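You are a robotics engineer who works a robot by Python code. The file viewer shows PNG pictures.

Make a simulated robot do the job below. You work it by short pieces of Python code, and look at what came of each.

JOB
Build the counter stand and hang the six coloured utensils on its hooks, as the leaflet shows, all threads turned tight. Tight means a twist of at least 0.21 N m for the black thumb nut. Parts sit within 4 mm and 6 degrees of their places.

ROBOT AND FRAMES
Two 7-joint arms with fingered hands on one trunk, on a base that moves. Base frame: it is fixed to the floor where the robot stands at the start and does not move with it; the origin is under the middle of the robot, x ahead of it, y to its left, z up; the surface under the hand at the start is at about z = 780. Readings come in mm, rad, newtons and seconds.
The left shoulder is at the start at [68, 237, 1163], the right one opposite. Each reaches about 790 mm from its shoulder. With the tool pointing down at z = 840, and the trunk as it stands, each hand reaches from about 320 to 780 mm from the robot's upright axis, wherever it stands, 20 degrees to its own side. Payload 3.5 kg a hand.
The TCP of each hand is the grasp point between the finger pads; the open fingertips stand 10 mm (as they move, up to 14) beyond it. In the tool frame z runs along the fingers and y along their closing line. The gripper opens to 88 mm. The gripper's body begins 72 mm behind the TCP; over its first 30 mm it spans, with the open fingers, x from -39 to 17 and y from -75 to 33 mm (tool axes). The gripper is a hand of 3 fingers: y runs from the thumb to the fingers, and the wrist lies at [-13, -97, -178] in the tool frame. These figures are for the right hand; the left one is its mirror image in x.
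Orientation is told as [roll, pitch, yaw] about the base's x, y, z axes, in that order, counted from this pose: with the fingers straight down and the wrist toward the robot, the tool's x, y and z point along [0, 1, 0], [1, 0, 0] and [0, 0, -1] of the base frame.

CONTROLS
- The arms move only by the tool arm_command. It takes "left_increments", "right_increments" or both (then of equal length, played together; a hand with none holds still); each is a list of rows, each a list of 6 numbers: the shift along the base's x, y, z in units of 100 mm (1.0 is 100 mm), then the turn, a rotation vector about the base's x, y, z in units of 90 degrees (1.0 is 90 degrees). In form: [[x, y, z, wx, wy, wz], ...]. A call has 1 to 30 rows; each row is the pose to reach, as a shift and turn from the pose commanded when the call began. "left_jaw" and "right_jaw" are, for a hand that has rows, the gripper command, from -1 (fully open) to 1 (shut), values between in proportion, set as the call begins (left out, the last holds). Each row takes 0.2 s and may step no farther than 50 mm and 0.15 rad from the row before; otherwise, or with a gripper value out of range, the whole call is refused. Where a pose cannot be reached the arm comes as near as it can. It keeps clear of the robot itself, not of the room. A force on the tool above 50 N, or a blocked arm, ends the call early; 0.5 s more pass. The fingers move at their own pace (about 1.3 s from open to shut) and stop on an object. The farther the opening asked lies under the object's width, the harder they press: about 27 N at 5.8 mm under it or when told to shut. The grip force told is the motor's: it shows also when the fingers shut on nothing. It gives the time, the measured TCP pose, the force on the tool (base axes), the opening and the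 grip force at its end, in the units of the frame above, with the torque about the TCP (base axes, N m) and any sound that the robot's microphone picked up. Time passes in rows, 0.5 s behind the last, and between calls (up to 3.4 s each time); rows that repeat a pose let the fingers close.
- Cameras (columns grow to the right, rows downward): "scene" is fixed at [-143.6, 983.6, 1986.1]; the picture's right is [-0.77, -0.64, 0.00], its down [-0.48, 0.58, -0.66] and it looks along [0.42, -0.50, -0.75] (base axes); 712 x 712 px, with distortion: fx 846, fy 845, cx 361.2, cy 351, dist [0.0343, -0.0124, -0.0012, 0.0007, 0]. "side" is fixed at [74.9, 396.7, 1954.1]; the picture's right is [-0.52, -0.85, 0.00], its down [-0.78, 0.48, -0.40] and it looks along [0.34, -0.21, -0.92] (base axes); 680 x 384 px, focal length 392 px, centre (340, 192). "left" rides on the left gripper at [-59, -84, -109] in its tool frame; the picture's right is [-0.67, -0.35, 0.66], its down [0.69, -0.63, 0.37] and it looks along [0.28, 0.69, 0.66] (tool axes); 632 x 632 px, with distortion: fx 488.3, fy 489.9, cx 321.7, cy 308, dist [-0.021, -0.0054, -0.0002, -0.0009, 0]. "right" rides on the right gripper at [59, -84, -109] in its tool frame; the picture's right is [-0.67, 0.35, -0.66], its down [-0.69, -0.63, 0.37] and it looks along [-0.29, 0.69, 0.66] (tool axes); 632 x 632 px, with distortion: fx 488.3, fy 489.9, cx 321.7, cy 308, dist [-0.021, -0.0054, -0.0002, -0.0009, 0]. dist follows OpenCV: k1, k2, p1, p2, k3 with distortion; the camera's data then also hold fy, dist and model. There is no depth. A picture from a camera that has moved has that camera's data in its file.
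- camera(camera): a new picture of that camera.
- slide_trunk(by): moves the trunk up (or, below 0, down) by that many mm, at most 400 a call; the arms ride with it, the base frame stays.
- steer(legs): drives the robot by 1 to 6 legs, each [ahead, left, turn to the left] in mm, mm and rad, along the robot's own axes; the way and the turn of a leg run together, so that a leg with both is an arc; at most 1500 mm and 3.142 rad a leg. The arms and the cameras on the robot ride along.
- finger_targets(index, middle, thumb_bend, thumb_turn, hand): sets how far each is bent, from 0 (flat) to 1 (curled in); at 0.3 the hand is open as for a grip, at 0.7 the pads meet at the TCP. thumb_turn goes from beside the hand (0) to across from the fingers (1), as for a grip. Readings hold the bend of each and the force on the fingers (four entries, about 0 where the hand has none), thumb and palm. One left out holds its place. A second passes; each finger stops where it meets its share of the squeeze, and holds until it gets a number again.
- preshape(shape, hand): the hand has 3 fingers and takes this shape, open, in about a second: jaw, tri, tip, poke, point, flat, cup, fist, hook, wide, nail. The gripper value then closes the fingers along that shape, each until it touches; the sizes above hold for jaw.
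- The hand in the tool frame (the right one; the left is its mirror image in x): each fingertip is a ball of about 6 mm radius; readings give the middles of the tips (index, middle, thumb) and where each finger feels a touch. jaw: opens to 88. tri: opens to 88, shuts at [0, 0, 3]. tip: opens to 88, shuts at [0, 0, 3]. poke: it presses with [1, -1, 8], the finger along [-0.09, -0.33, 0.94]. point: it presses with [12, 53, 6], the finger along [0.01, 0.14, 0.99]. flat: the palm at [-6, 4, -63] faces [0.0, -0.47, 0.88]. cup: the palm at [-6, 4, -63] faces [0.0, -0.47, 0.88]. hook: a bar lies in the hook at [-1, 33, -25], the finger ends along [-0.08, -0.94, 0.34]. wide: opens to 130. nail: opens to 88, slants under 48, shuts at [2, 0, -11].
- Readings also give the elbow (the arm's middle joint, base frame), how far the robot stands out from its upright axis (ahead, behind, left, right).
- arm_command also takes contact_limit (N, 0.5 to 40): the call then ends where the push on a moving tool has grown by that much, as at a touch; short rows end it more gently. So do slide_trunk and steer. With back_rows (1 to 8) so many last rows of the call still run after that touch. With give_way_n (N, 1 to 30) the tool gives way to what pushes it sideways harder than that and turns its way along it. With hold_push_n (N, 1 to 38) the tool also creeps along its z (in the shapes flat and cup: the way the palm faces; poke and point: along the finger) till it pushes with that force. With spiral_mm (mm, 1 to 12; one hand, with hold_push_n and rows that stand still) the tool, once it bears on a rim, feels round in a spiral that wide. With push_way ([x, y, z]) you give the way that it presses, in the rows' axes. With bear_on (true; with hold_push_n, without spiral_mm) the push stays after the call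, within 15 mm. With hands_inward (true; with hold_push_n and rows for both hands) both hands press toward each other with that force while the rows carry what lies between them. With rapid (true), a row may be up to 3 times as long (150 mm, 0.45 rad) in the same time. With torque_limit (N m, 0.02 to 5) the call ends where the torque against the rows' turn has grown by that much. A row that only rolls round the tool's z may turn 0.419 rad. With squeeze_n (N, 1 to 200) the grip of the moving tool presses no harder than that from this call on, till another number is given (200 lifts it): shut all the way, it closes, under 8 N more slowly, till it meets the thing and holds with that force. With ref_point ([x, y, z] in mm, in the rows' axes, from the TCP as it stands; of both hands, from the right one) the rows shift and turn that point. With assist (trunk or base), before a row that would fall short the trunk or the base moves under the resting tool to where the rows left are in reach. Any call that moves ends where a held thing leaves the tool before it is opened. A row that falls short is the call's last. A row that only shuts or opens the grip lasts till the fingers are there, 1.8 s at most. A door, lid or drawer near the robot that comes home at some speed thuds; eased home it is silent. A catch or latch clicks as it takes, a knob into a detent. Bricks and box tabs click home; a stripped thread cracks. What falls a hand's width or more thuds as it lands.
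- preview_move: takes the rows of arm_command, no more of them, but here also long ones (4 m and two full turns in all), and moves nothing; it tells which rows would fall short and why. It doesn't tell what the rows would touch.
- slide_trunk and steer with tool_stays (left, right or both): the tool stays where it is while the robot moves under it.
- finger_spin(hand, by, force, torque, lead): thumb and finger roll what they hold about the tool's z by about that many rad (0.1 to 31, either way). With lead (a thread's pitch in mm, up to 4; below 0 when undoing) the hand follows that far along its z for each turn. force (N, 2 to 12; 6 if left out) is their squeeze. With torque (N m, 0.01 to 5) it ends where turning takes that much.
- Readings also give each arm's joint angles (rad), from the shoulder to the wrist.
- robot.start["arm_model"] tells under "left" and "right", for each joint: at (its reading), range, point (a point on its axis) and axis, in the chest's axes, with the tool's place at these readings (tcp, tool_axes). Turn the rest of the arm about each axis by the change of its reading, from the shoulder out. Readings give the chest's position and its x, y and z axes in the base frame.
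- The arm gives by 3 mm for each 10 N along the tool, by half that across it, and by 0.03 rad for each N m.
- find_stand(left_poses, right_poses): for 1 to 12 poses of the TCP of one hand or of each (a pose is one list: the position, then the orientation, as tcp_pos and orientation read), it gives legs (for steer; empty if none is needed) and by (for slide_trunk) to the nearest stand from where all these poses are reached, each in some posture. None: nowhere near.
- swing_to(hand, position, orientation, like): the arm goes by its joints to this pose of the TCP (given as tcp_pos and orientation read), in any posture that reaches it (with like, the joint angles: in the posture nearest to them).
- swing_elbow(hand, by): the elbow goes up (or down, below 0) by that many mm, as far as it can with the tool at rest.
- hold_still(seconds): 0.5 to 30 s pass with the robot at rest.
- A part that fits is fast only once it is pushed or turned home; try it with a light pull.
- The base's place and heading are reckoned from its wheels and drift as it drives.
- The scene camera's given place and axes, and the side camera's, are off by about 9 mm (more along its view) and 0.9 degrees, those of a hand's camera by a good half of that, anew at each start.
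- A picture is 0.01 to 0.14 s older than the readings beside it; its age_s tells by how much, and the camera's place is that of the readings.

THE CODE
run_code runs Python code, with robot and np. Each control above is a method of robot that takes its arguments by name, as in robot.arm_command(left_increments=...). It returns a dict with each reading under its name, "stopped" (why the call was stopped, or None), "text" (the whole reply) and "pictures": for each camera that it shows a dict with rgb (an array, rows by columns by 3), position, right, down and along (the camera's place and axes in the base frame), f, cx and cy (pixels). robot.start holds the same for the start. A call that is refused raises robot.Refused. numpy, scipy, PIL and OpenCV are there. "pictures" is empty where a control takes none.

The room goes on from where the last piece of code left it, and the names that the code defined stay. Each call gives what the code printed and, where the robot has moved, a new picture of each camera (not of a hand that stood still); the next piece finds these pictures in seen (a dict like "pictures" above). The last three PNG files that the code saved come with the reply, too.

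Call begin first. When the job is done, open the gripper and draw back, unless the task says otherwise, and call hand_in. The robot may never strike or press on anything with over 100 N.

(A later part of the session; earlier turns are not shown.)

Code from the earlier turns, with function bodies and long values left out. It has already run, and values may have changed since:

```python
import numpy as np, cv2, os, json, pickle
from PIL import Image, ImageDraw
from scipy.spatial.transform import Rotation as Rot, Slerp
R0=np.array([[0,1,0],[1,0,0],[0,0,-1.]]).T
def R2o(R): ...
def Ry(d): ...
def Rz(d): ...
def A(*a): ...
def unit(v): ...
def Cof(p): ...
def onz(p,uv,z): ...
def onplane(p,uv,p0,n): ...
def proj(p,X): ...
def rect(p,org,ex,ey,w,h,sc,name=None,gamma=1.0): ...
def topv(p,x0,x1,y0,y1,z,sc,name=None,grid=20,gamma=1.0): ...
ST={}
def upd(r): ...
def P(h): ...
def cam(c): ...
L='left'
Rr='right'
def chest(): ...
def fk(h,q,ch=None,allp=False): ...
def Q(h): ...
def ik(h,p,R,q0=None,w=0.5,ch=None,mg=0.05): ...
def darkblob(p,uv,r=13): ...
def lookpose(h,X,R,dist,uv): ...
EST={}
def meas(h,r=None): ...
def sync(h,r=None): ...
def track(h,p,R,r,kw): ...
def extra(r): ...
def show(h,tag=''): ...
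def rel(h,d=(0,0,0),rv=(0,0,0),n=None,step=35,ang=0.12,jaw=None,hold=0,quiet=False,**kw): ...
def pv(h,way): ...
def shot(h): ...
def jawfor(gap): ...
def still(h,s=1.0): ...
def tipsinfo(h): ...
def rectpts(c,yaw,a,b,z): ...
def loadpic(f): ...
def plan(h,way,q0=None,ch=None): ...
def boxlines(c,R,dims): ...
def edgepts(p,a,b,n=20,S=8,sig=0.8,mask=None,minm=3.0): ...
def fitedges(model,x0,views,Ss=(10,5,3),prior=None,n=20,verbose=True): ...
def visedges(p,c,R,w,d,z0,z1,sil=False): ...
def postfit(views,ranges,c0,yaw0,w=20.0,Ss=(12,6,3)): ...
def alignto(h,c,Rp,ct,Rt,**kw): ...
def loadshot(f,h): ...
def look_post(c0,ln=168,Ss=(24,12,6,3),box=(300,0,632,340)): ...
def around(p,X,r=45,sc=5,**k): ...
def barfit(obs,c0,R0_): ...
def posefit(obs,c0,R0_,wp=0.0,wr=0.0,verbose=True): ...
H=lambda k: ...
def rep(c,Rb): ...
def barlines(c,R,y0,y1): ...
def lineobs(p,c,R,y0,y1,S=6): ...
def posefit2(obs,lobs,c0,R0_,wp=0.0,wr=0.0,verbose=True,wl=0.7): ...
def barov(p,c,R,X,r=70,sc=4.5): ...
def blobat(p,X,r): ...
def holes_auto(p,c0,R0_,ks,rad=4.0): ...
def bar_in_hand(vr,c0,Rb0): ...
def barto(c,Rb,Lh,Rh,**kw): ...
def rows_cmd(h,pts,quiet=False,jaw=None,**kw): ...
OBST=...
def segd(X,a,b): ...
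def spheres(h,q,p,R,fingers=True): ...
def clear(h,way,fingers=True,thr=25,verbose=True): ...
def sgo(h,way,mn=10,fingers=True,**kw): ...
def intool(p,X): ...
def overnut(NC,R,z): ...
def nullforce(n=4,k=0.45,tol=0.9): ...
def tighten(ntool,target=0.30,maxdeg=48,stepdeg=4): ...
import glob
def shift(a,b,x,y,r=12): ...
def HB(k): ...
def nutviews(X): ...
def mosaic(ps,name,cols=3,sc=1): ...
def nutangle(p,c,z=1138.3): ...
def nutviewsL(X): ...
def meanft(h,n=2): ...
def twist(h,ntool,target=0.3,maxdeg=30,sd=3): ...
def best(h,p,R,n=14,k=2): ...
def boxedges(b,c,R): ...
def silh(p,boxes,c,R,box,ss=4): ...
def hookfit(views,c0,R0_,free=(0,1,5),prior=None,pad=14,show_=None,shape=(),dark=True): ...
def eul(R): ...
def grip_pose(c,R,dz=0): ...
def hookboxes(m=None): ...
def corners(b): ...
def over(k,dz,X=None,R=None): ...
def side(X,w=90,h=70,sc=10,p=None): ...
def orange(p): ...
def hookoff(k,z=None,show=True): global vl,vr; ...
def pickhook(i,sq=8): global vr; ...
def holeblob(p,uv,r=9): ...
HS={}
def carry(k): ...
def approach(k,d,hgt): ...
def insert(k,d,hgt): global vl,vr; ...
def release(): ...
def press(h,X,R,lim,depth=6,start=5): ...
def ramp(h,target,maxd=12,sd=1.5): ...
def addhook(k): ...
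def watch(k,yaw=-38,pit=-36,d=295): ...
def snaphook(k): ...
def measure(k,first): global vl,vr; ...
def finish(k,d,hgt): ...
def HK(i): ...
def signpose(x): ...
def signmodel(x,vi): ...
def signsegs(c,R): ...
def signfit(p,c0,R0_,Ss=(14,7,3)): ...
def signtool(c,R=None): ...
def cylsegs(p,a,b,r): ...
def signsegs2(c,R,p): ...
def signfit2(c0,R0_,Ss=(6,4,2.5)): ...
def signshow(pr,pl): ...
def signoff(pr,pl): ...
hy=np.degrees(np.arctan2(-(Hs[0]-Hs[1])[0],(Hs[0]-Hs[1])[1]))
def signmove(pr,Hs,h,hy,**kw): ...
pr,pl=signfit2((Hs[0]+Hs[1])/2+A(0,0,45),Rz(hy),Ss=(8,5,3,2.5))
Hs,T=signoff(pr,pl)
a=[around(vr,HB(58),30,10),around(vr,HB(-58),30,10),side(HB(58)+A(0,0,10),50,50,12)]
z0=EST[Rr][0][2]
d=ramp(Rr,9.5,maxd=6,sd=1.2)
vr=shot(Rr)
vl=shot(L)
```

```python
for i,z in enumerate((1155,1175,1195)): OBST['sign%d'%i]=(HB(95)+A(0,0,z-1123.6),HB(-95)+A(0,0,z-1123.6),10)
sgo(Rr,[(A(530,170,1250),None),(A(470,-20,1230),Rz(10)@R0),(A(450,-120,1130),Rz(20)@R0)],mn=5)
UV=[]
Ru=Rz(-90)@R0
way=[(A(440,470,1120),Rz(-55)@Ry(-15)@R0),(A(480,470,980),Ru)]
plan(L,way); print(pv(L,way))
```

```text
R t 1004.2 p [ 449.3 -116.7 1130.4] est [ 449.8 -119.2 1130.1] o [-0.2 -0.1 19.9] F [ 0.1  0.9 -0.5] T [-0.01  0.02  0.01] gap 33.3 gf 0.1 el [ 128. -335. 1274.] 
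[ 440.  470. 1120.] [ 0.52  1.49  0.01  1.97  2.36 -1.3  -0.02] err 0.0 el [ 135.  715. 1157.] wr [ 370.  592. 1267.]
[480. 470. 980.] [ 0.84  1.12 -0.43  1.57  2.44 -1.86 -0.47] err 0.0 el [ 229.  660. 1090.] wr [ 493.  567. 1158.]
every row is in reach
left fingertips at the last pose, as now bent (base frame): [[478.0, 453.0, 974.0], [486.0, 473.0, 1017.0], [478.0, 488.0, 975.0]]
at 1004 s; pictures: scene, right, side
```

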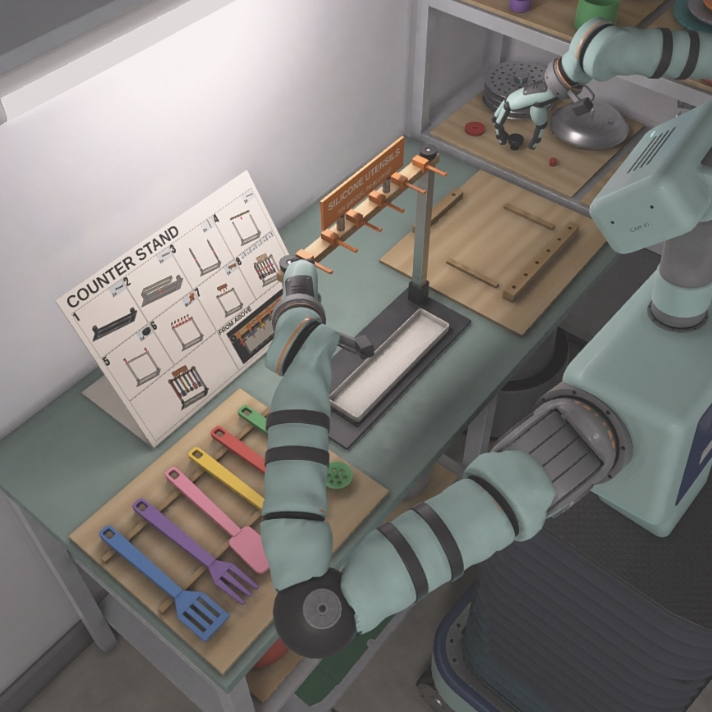

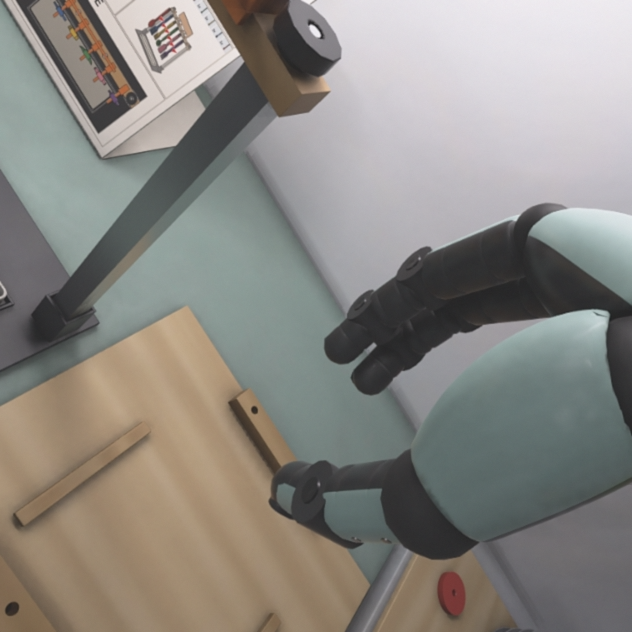

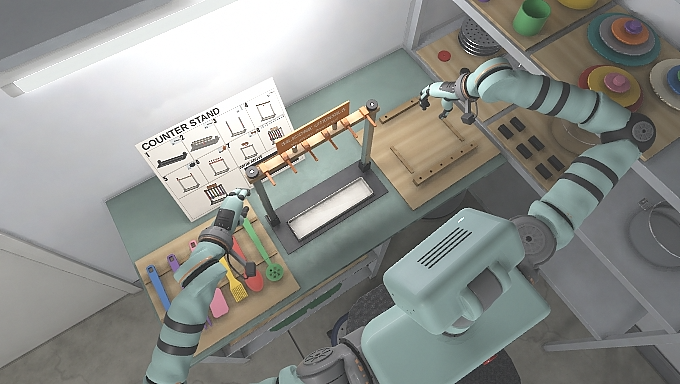

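```python
sgo(L,[(A(440,470,1120),Rz(-55)@Ry(-15)@R0),(A(520,500,980),Ru)])
r=upd(robot.preshape(shape='jaw',hand=L)); sync(L)
for p_ in [A(540,500,900),A(540,620,900),A(540,740,900),A(450,700,900),A(450,540,900)]:
    sgo(L,(p_,Ru),jaw=jawfor(34),hold=1); UV.append(shot(L))
mosaic(UV,'m.png',3)
```

```text
L t 1006.7 p [517.7 500.6 977.4] est [519.4 500.2 979.4] o [ -0.1  -0.1 -89.9] F [-0.3 -0.7 -0.3] T [-0.03 -0.03  0.02] gap 20.5 gf 0.1 el [ 248.  648. 1104.] 
 L t 1009.5 p [540.5 499.4 902.1] est [540.1 499.8 900.5] o [  0.    0.  -89.8] F [ 0.1 -0.1  0.4] T [0.01 0.   0.  ] gap 34.0 gf 0.2 el [ 262.  622. 1065.] 
 L t 1011.5 p [541.5 618.9 900.7] est [540.4 619.7 900.2] o [ -0.1   0.2 -89.9] F [ 0.4 -0.8 -0.2] T [-0.01 -0.03 -0.01] gap 36.2 gf 0.0 el [ 282.  614. 1094.] 
PREVIEW: left hand would fall short: row 1, 2, 3, 4, 5 (row 1: the arm is stretched; short by 3.0 mm and 0.0 rad; the last pose is in reach with the trunk moved by -200.0 mm; with assist the robot looks for a place from which the rows are in reach)
left fingertips at the last pose, as now bent (base frame): [[536.0, 715.0, 897.0], [550.0, 715.0, 897.0], [541.0, 762.0, 898.0]]
Traceback (most recent call last):
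  File "code182", line 4, in <module>
    sgo(L,(p_,Ru),jaw=jawfor(34),hold=1); UV.append(shot(L))
    ~~~^^^^^^^^^^^^^^^^^^^^^^^^^^^^^^^^^
RuntimeError: not in reach
at 1011 s; pictures: scene, left, side
```

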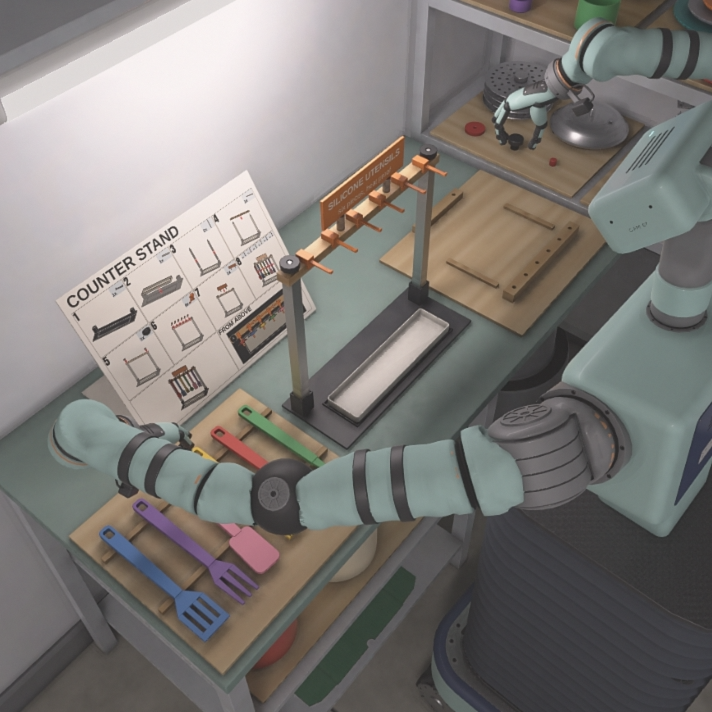

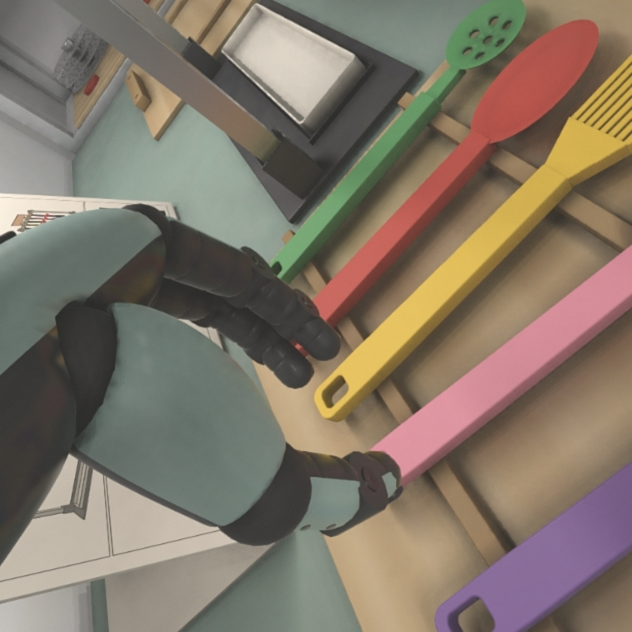

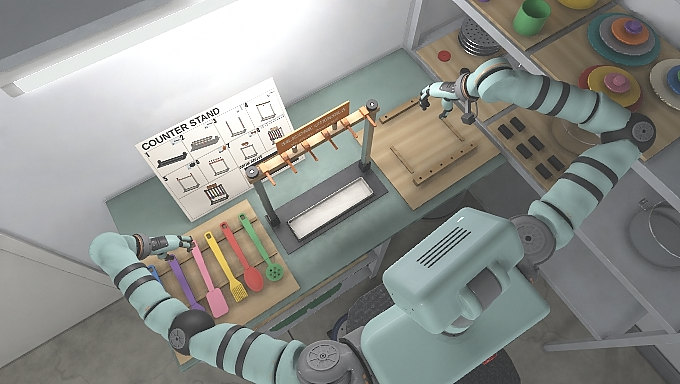

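```python
a=topv(UV[0],330,630,380,620,803,3.2,None,20); b=topv(UV[1],330,630,460,700,803,3.2,None,20)
mosaic([a,b],'m.png',2)
Rhang=Ry(-90)@Ru
picks=[list(A(520,y,803))+list(R2o(Ru)) for y in(425,735)]; hangs=[list(HB(k)+A(-dx,0,-70))+list(R2o(Rhang)) for k in(145,-145) for dx in(35,90)]
print(robot.find_stand(left_poses=picks+hangs))
c,C=chest()
for dy in(150,200):
    ch=(c+A(0,dy,0),C); print('shift',dy)
    for p_,R in[(A(520,735,803),Ru),(A(520,425,803),Ru),(HB(145)+A(-90,0,-70),Rhang),(HB(-145)+A(-35,0,-70),Rhang)]:
        q,e=ik(L,p_,R,Q(L),w=0.3,ch=ch); pts=fk(L,q,ch,True)[2]; print('  ',p_.round(),q.round(2),round(e,1),'el',pts[3].round(),'wr',pts[5].round(),'dist',np.linalg.norm(pts[5]-pts[1]).round())
```

```text
{'stopped': None, 'text': 'legs: [[-75.0, 150.0, 0.0], [0.0, 0.0, -0.262]]\nby: -100.0', 'legs': [[-75.0, 150.0, 0.0], [0.0, 0.0, -0.262]], 'by': -100.0, 'pictures': {}}
shift 150
   [520. 735. 803.] [ 0.85  0.86 -0.47  0.72  2.27 -1.88 -1.2 ] 0.0 el [ 261.  760. 1040.] wr [533. 832. 981.] dist 570.0
   [520. 425. 803.] [ 0.88  0.53 -0.68  1.26  1.83 -1.47 -0.61] 0.0 el [287. 670. 991.] wr [533. 522. 981.] dist 509.0
   [ 442.  322. 1054.] [ 0.34  0.14 -0.64  2.35  0.18 -1.03 -1.  ] 0.0 el [139. 591. 873.] wr [ 264.  419. 1066.] dist 279.0
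   [ 509.   32. 1054.] [ 1.39 -0.21 -1.18  1.15 -0.15 -1.07  0.22] 0.0 el [ 302.  415. 1063.] wr [ 331.  129. 1066.] dist 524.0
shift 200
   [520. 735. 803.] [ 0.78  0.85 -0.47  0.94  2.21 -1.79 -1.06] 0.0 el [ 250.  811. 1025.] wr [533. 832. 981.] dist 549.0
   [520. 425. 803.] [ 0.93  0.42 -0.71  1.21  1.76 -1.44 -0.56] 0.0 el [297. 686. 989.] wr [533. 522. 981.] dist 516.0
   [ 442.  322. 1054.] [ 0.59  0.23 -0.86  2.25 -0.02 -1.14 -0.55] 0.0 el [210. 650. 905.] wr [ 264.  419. 1066.] dist 306.0
   [ 509.   32. 1054.] [ 1.79 -0.35 -1.57  0.81  0.16 -1.02  0.65] 2.5 el [ 281.  405. 1144.] wr [ 331.  132. 1067.] dist 563.0
at 1011 s; pictures: scene, side, m.png
```

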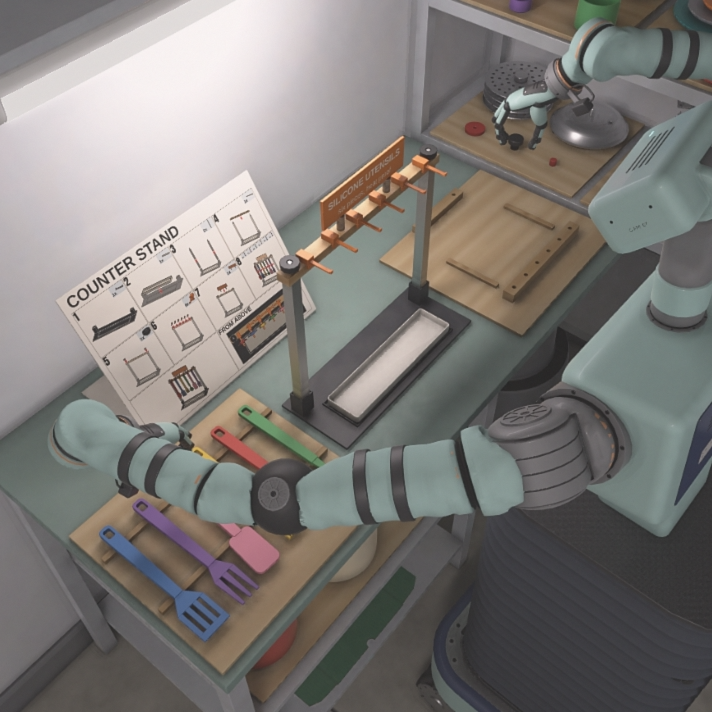

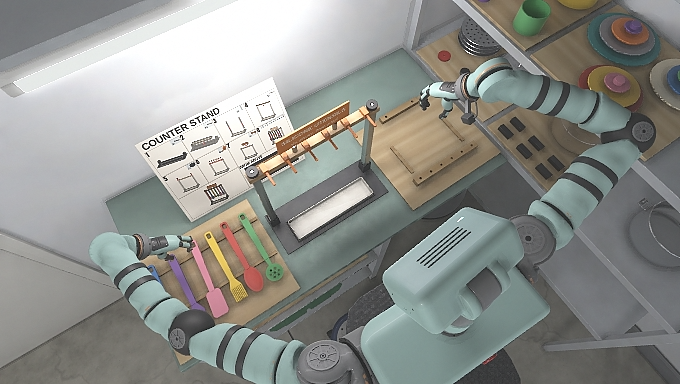

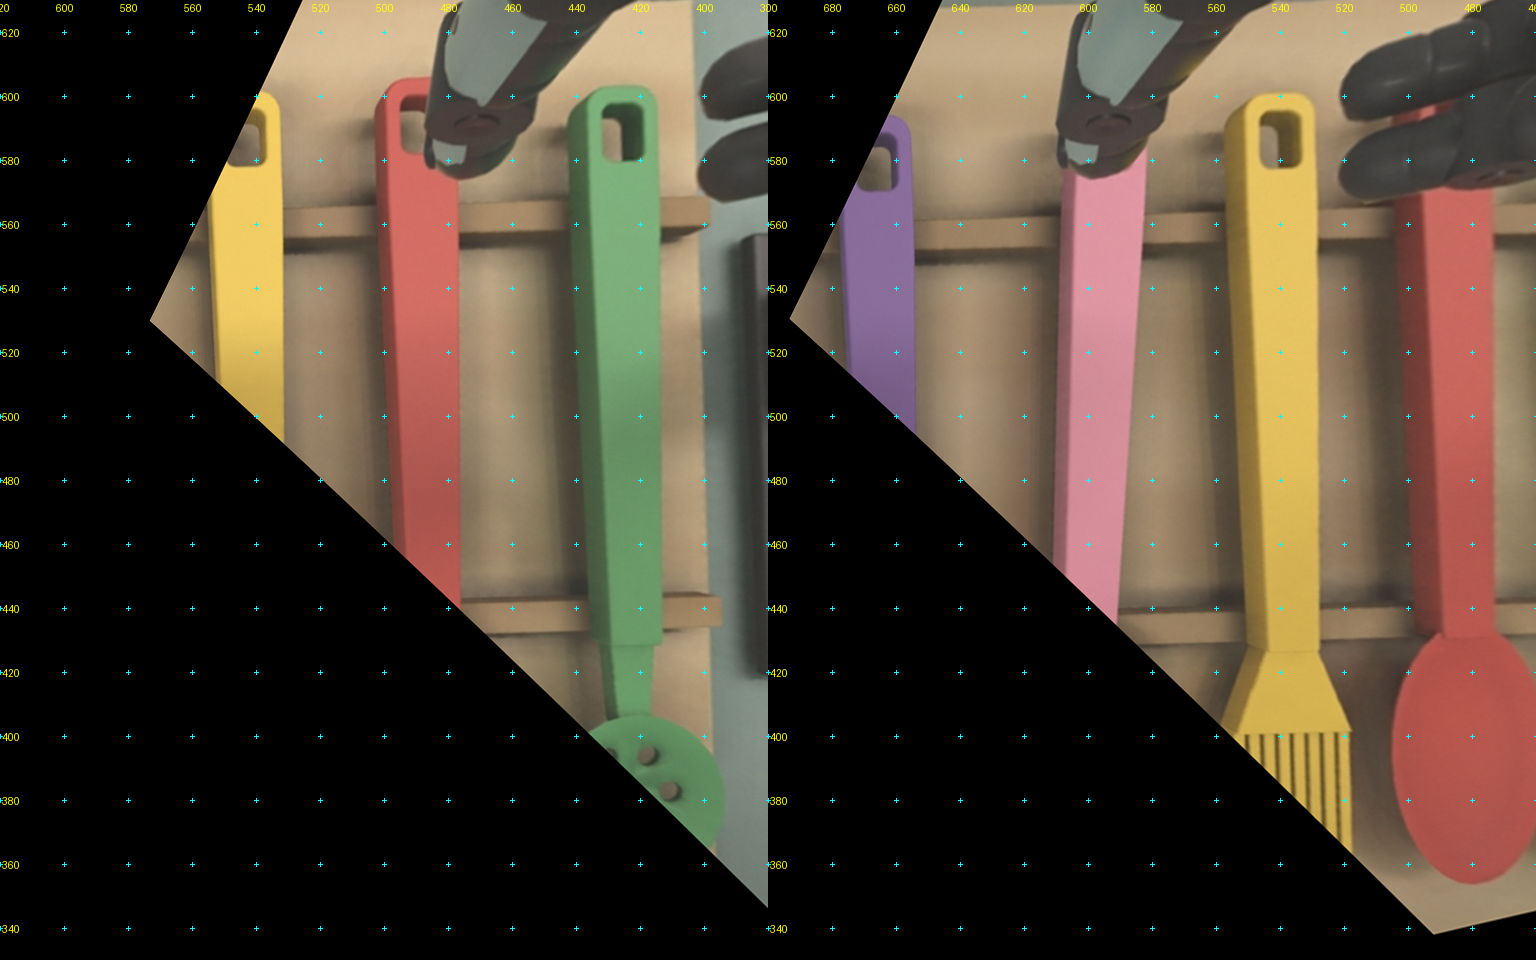

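```python
sgo(Rr,(A(410,-170,1160),Rz(20)@Ry(-10)@R0),jaw=0.5)
sc0=cam('scene')
r=upd(robot.steer(legs=[[0,140,0]])); sync(L); sync(Rr); show(L); show(Rr); print(ST['robot x, y, heading'],ST['chest position']); extra(r)
```

```text
R t 1012.6 p [ 410.6 -168.5 1159.8] est [ 410.2 -169.6 1160. ] o [ -0.1 -10.   20. ] F [0.5 0.7 0.6] T [ 0.01 -0.03 -0.02] gap 23.0 gf 0.2 el [  32. -338. 1281.] 
 L t 1014.4 p [544.1 756.4 899.7] est [544.1 756.4 899.7] o [  0.   -0.1 -90.6] F [ 0.  -0.1 -0.8] T [-0.04 -0.03  0.01] gap 36.2 gf 0.1 el [ 284.  754. 1095.] 
 R t 1014.4 p [ 409.2  -27.9 1161.4] est [ 409.2  -27.9 1161.4] o [-0.2 -9.8 19.7] F [-0.5 -0.3  0.2] T [-0.03 -0.01  0.02] gap 22.6 gf 0.0 el [  30. -194. 1281.] 
[-1.2, 322.0, -0.003] [8.9, 325.2, 1166.4]
at 1014 s; pictures: scene, right, left, side
```

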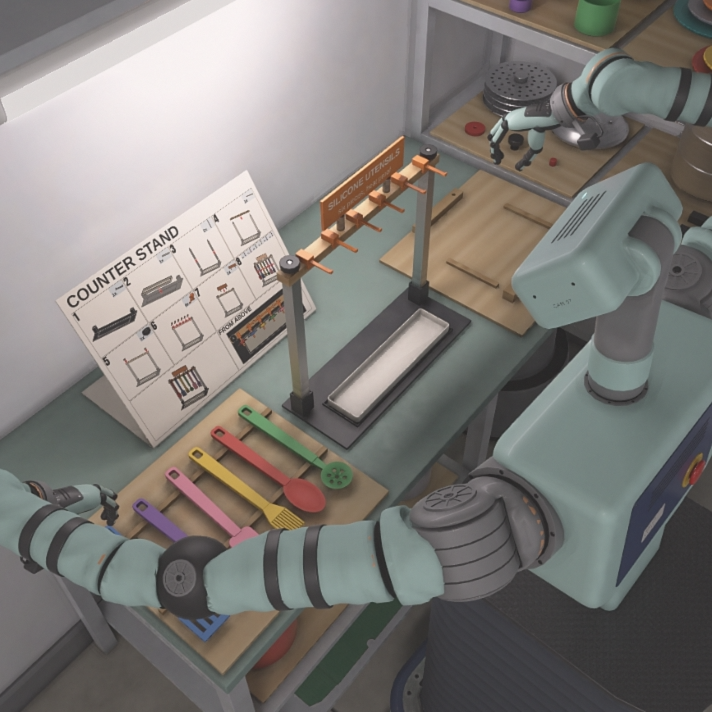

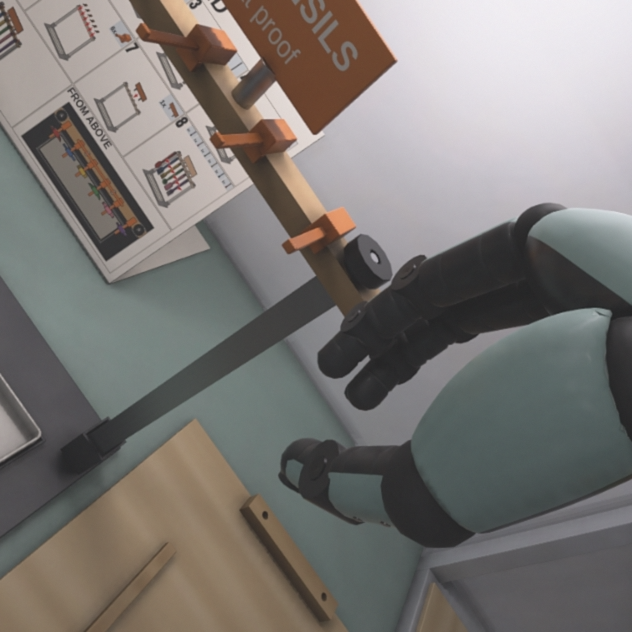

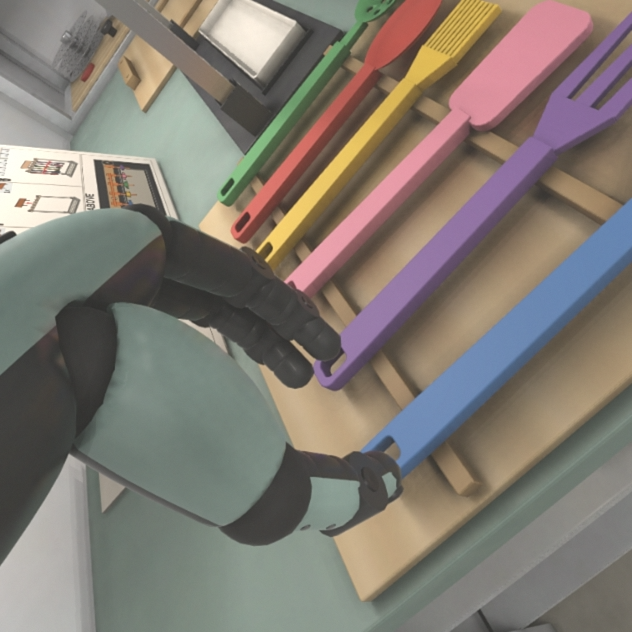

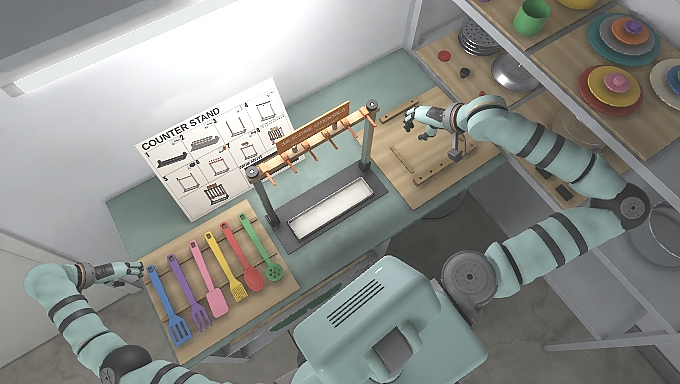

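```python
UV=[shot(L)]
for p_ in [A(520,760,870),A(500,670,880),A(520,560,880),A(560,500,880)]:
    sgo(L,(p_,Ru),hold=1,quiet=True); UV.append(shot(L))
mosaic(UV,'m.png',3)
LP0=A(665,0,785); LN=A(-0.86,0,0.51)
vr=shot(Rr); Xp=onplane(vr,(88,178),LP0,LN); print('panel',Xp)
for yaw,pit,d in[(-20,-10,260),(-10,-10,260),(-30,-10,240)]:
    Rw=Rz(yaw)@Ry(pit)@R0; pw=lookpose(L,Xp,Rw,d,(480,230)); print(yaw,pw,pw+Rw@A(-59,-84,-109),clear(L,[(A(560,500,930),Rz(-60)@R0),(pw,Rw)],thr=40))
```

```text
panel [694.098 258.589 834.066]
   clear left {'postL': (-16, 'wrist', [624.0, 359.0, 910.0]), 'bar': (-11, 'wrist', [624.0, 359.0, 910.0]), 'hook145': (35, 'wrist', [624.0, 359.0, 910.0])}
-20 [623.895 359.063 910.234] [ 508.195  338.388 1002.992] -16
   clear left {'postL': (-38, 'flange', [608.0, 345.0, 910.0]), 'bar': (-17, 'wrist', [608.0, 345.0, 910.0]), 'hook145': (9, 'wrist', [608.0, 345.0, 910.0])}
-10 [607.515 345.346 910.234] [ 497.162  304.894 1002.992] -38
   clear left {'postL': (-27, 'cam', [655.0, 361.0, 897.0]), 'bar': (13, 'wrist', [655.0, 361.0, 897.0]), 'leaflet': (38, 'tip', [655.0, 361.0, 897.0])}
-30 [655.092 361.251 897.3  ] [537.559 360.982 990.057] -27
at 1020 s; pictures: scene, right, left, side, m.png
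```

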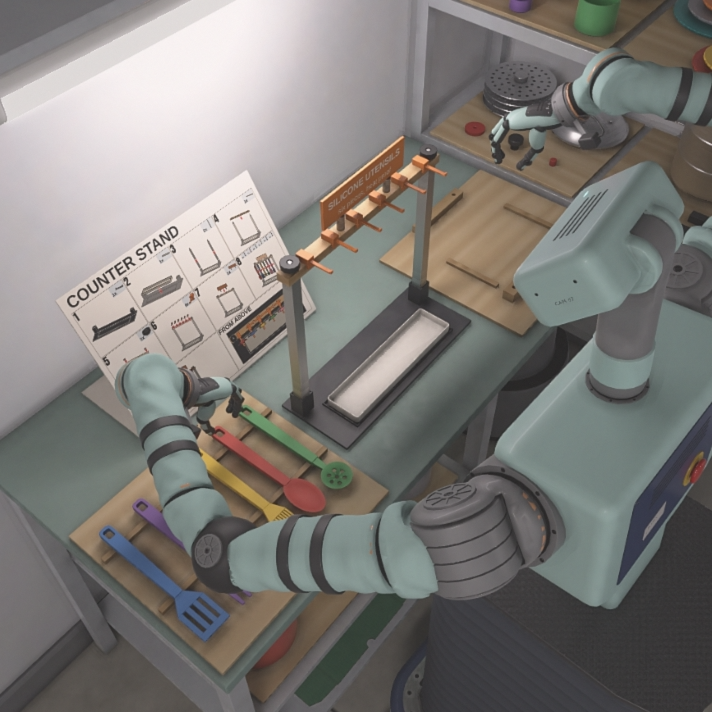

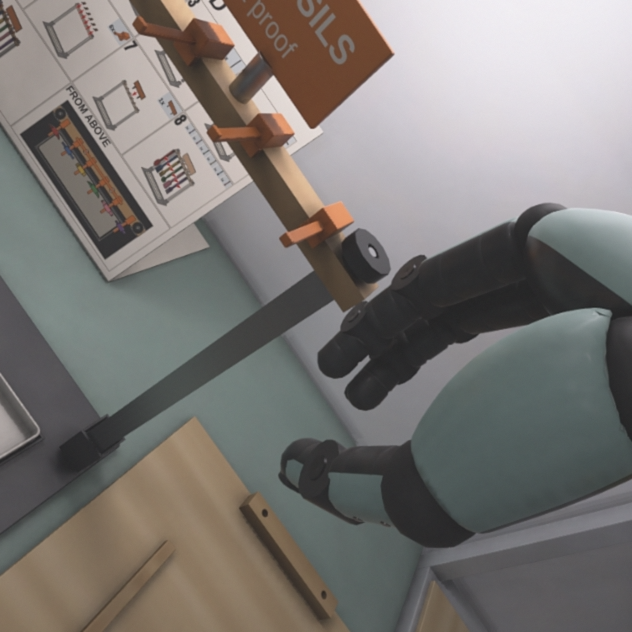

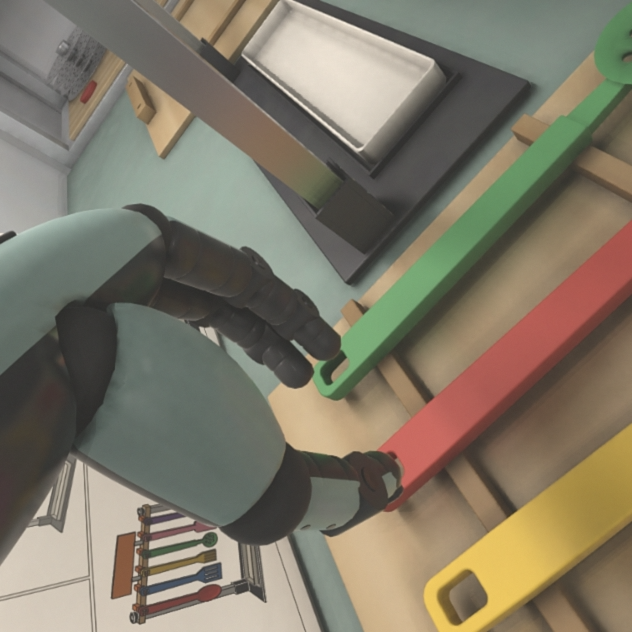

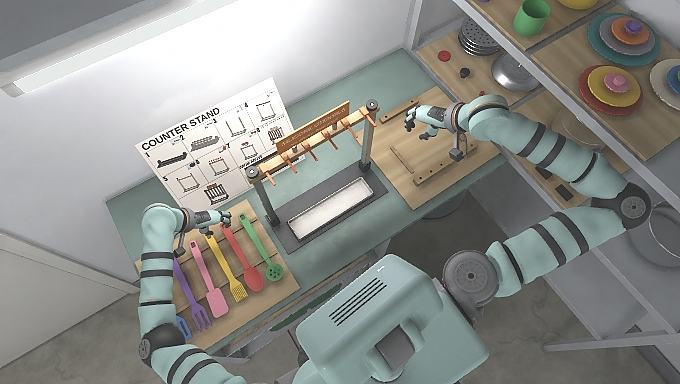

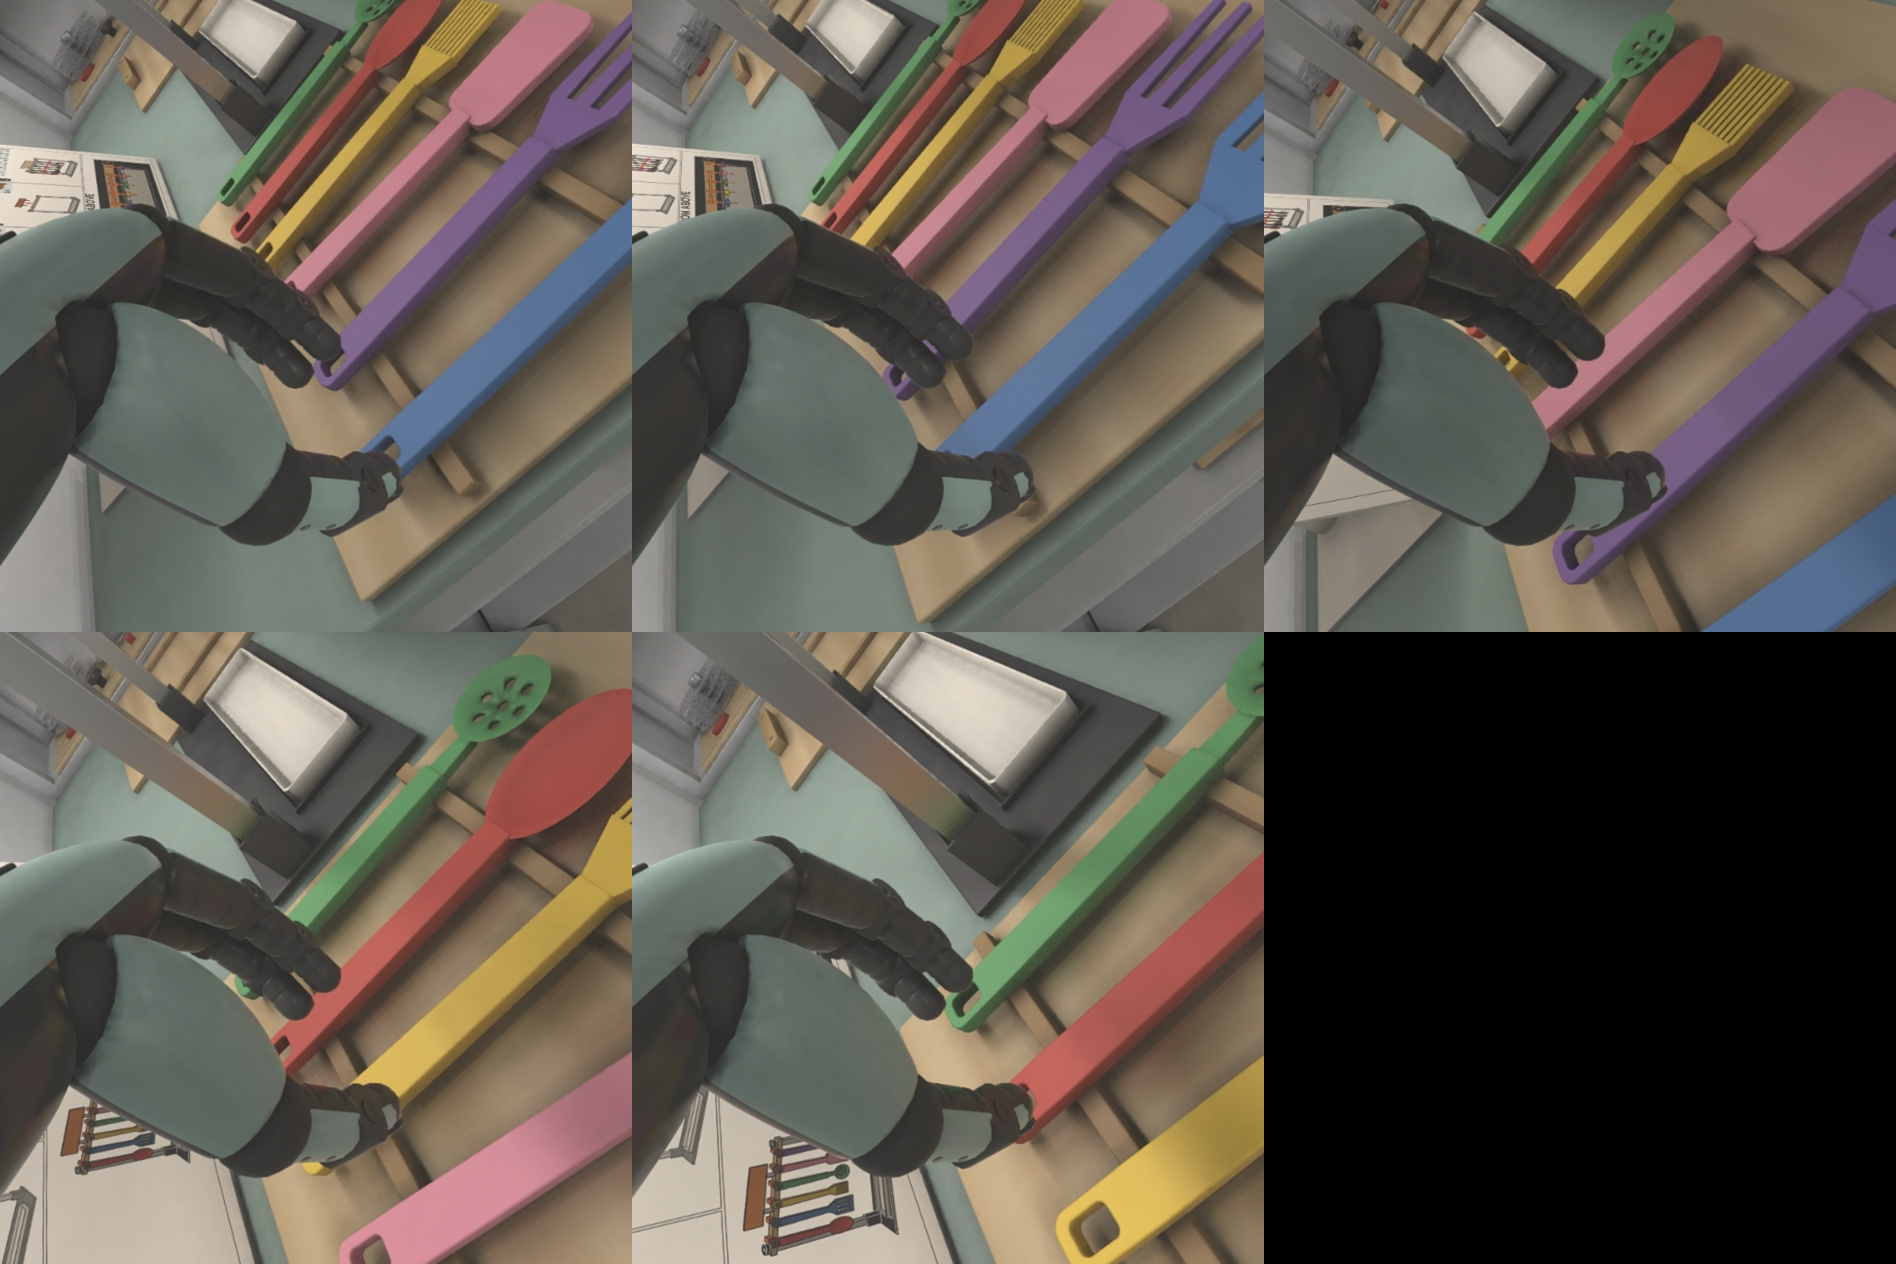

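```python
cand=[]
for f in sorted(glob.glob('pics/*_left.json')+glob.glob('pics/*_right.json')):
    try:
        j=json.load(open(f))
        if not all(k in j for k in('position','right','down','along','f')): j=j.get('camera',j)
        p={k:(np.array(v) if isinstance(v,list) else v) for k,v in j.items()}
        Xc=(Xp-p['position'])@Cof(p)
        if Xc[2]>50:
            uv=proj(p,Xp)
            if 60<uv[0]<570 and 60<uv[1]<570: cand.append((round(np.linalg.norm(Xc)),f,uv.round()))
    except Exception as e: err=e
cand.sort(key=lambda x:x[0]); print(cand[:8])
ims=[]
for d_,f,uv in cand[:3]:
    j=json.load(open(f)); p={k:(np.array(v) if isinstance(v,list) else v) for k,v in j.items()}; p['rgb']=np.array(Image.open(f[:-5]+'.png').convert('RGB'))
    up=unit(np.cross(LN,A(0,-1,0))); up=up if up[2]>0 else -up
    ims.append(rect(p,Xp+A(0,115,0)+up*50,A(0,-1,0),-up,230,85,8))
mosaic(ims,'m.png',1)
```

```text
[(234, 'pics/017_left.json', array([484., 301.])), (234, 'pics/018_left.json', array([484., 301.])), (323, 'pics/089_right.json', array([432., 465.])), (347, 'pics/013_left.json', array([459., 414.])), (347, 'pics/014_left.json', array([459., 414.])), (361, 'pics/092_right.json', array([446., 251.])), (361, 'pics/093_right.json', array([446., 251.])), (405, 'pics/101_left.json', array([550., 117.]))]
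at 1020 s; pictures: none, as the robot has not moved
```

```python
f=cand[0][1]; j=json.load(open(f)); p={k:(np.array(v) if isinstance(v,list) else v) for k,v in j.items()}; p['rgb']=np.array(Image.open(f[:-5]+'.png').convert('RGB'))
rect(p,Xp+A(0,110,0)+up*55,A(0,-1,0),-up,220,105,8,'a.png',0.8)
```

```text
at 1020 s; pictures: a.png
```

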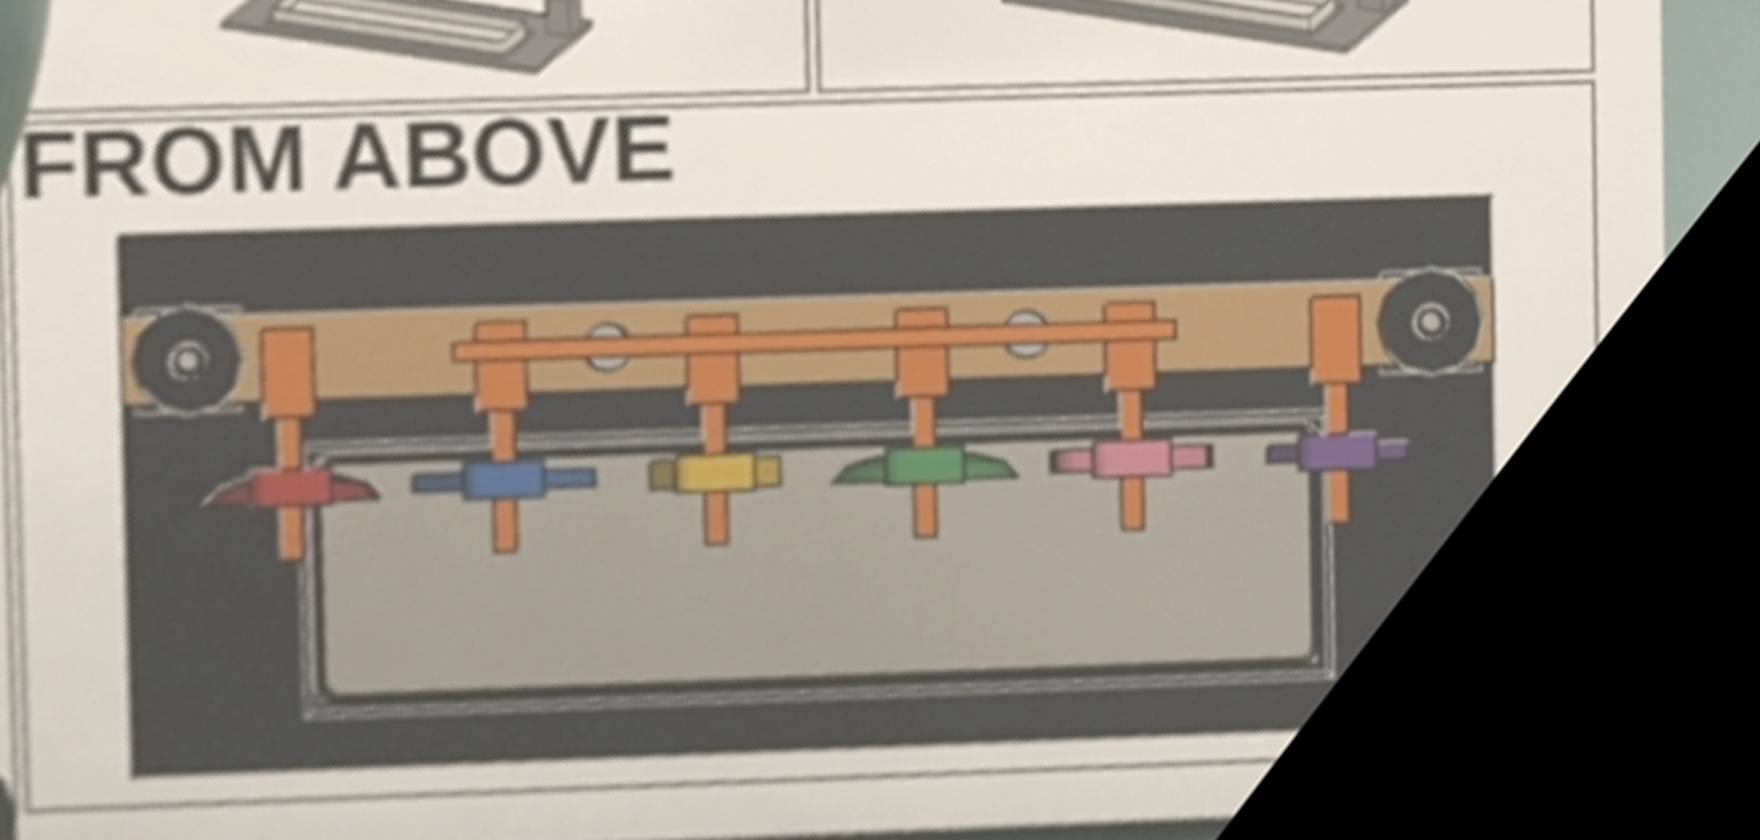

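```python
mosaic([topv(UV[4],520,620,460,560,806,7,None,10),topv(UV[3],520,620,520,620,806,7,None,10),topv(UV[0],520,620,630,730,806,7,None,10),topv(UV[2],520,620,630,730,806,7,None,10)],'m.png',2)
mosaic([topv(UV[i],340,620,450,770,806,2.8,None,20) for i in(0,2)],'a.png',2)
```

```text
at 1020 s; pictures: m.png, a.png
```

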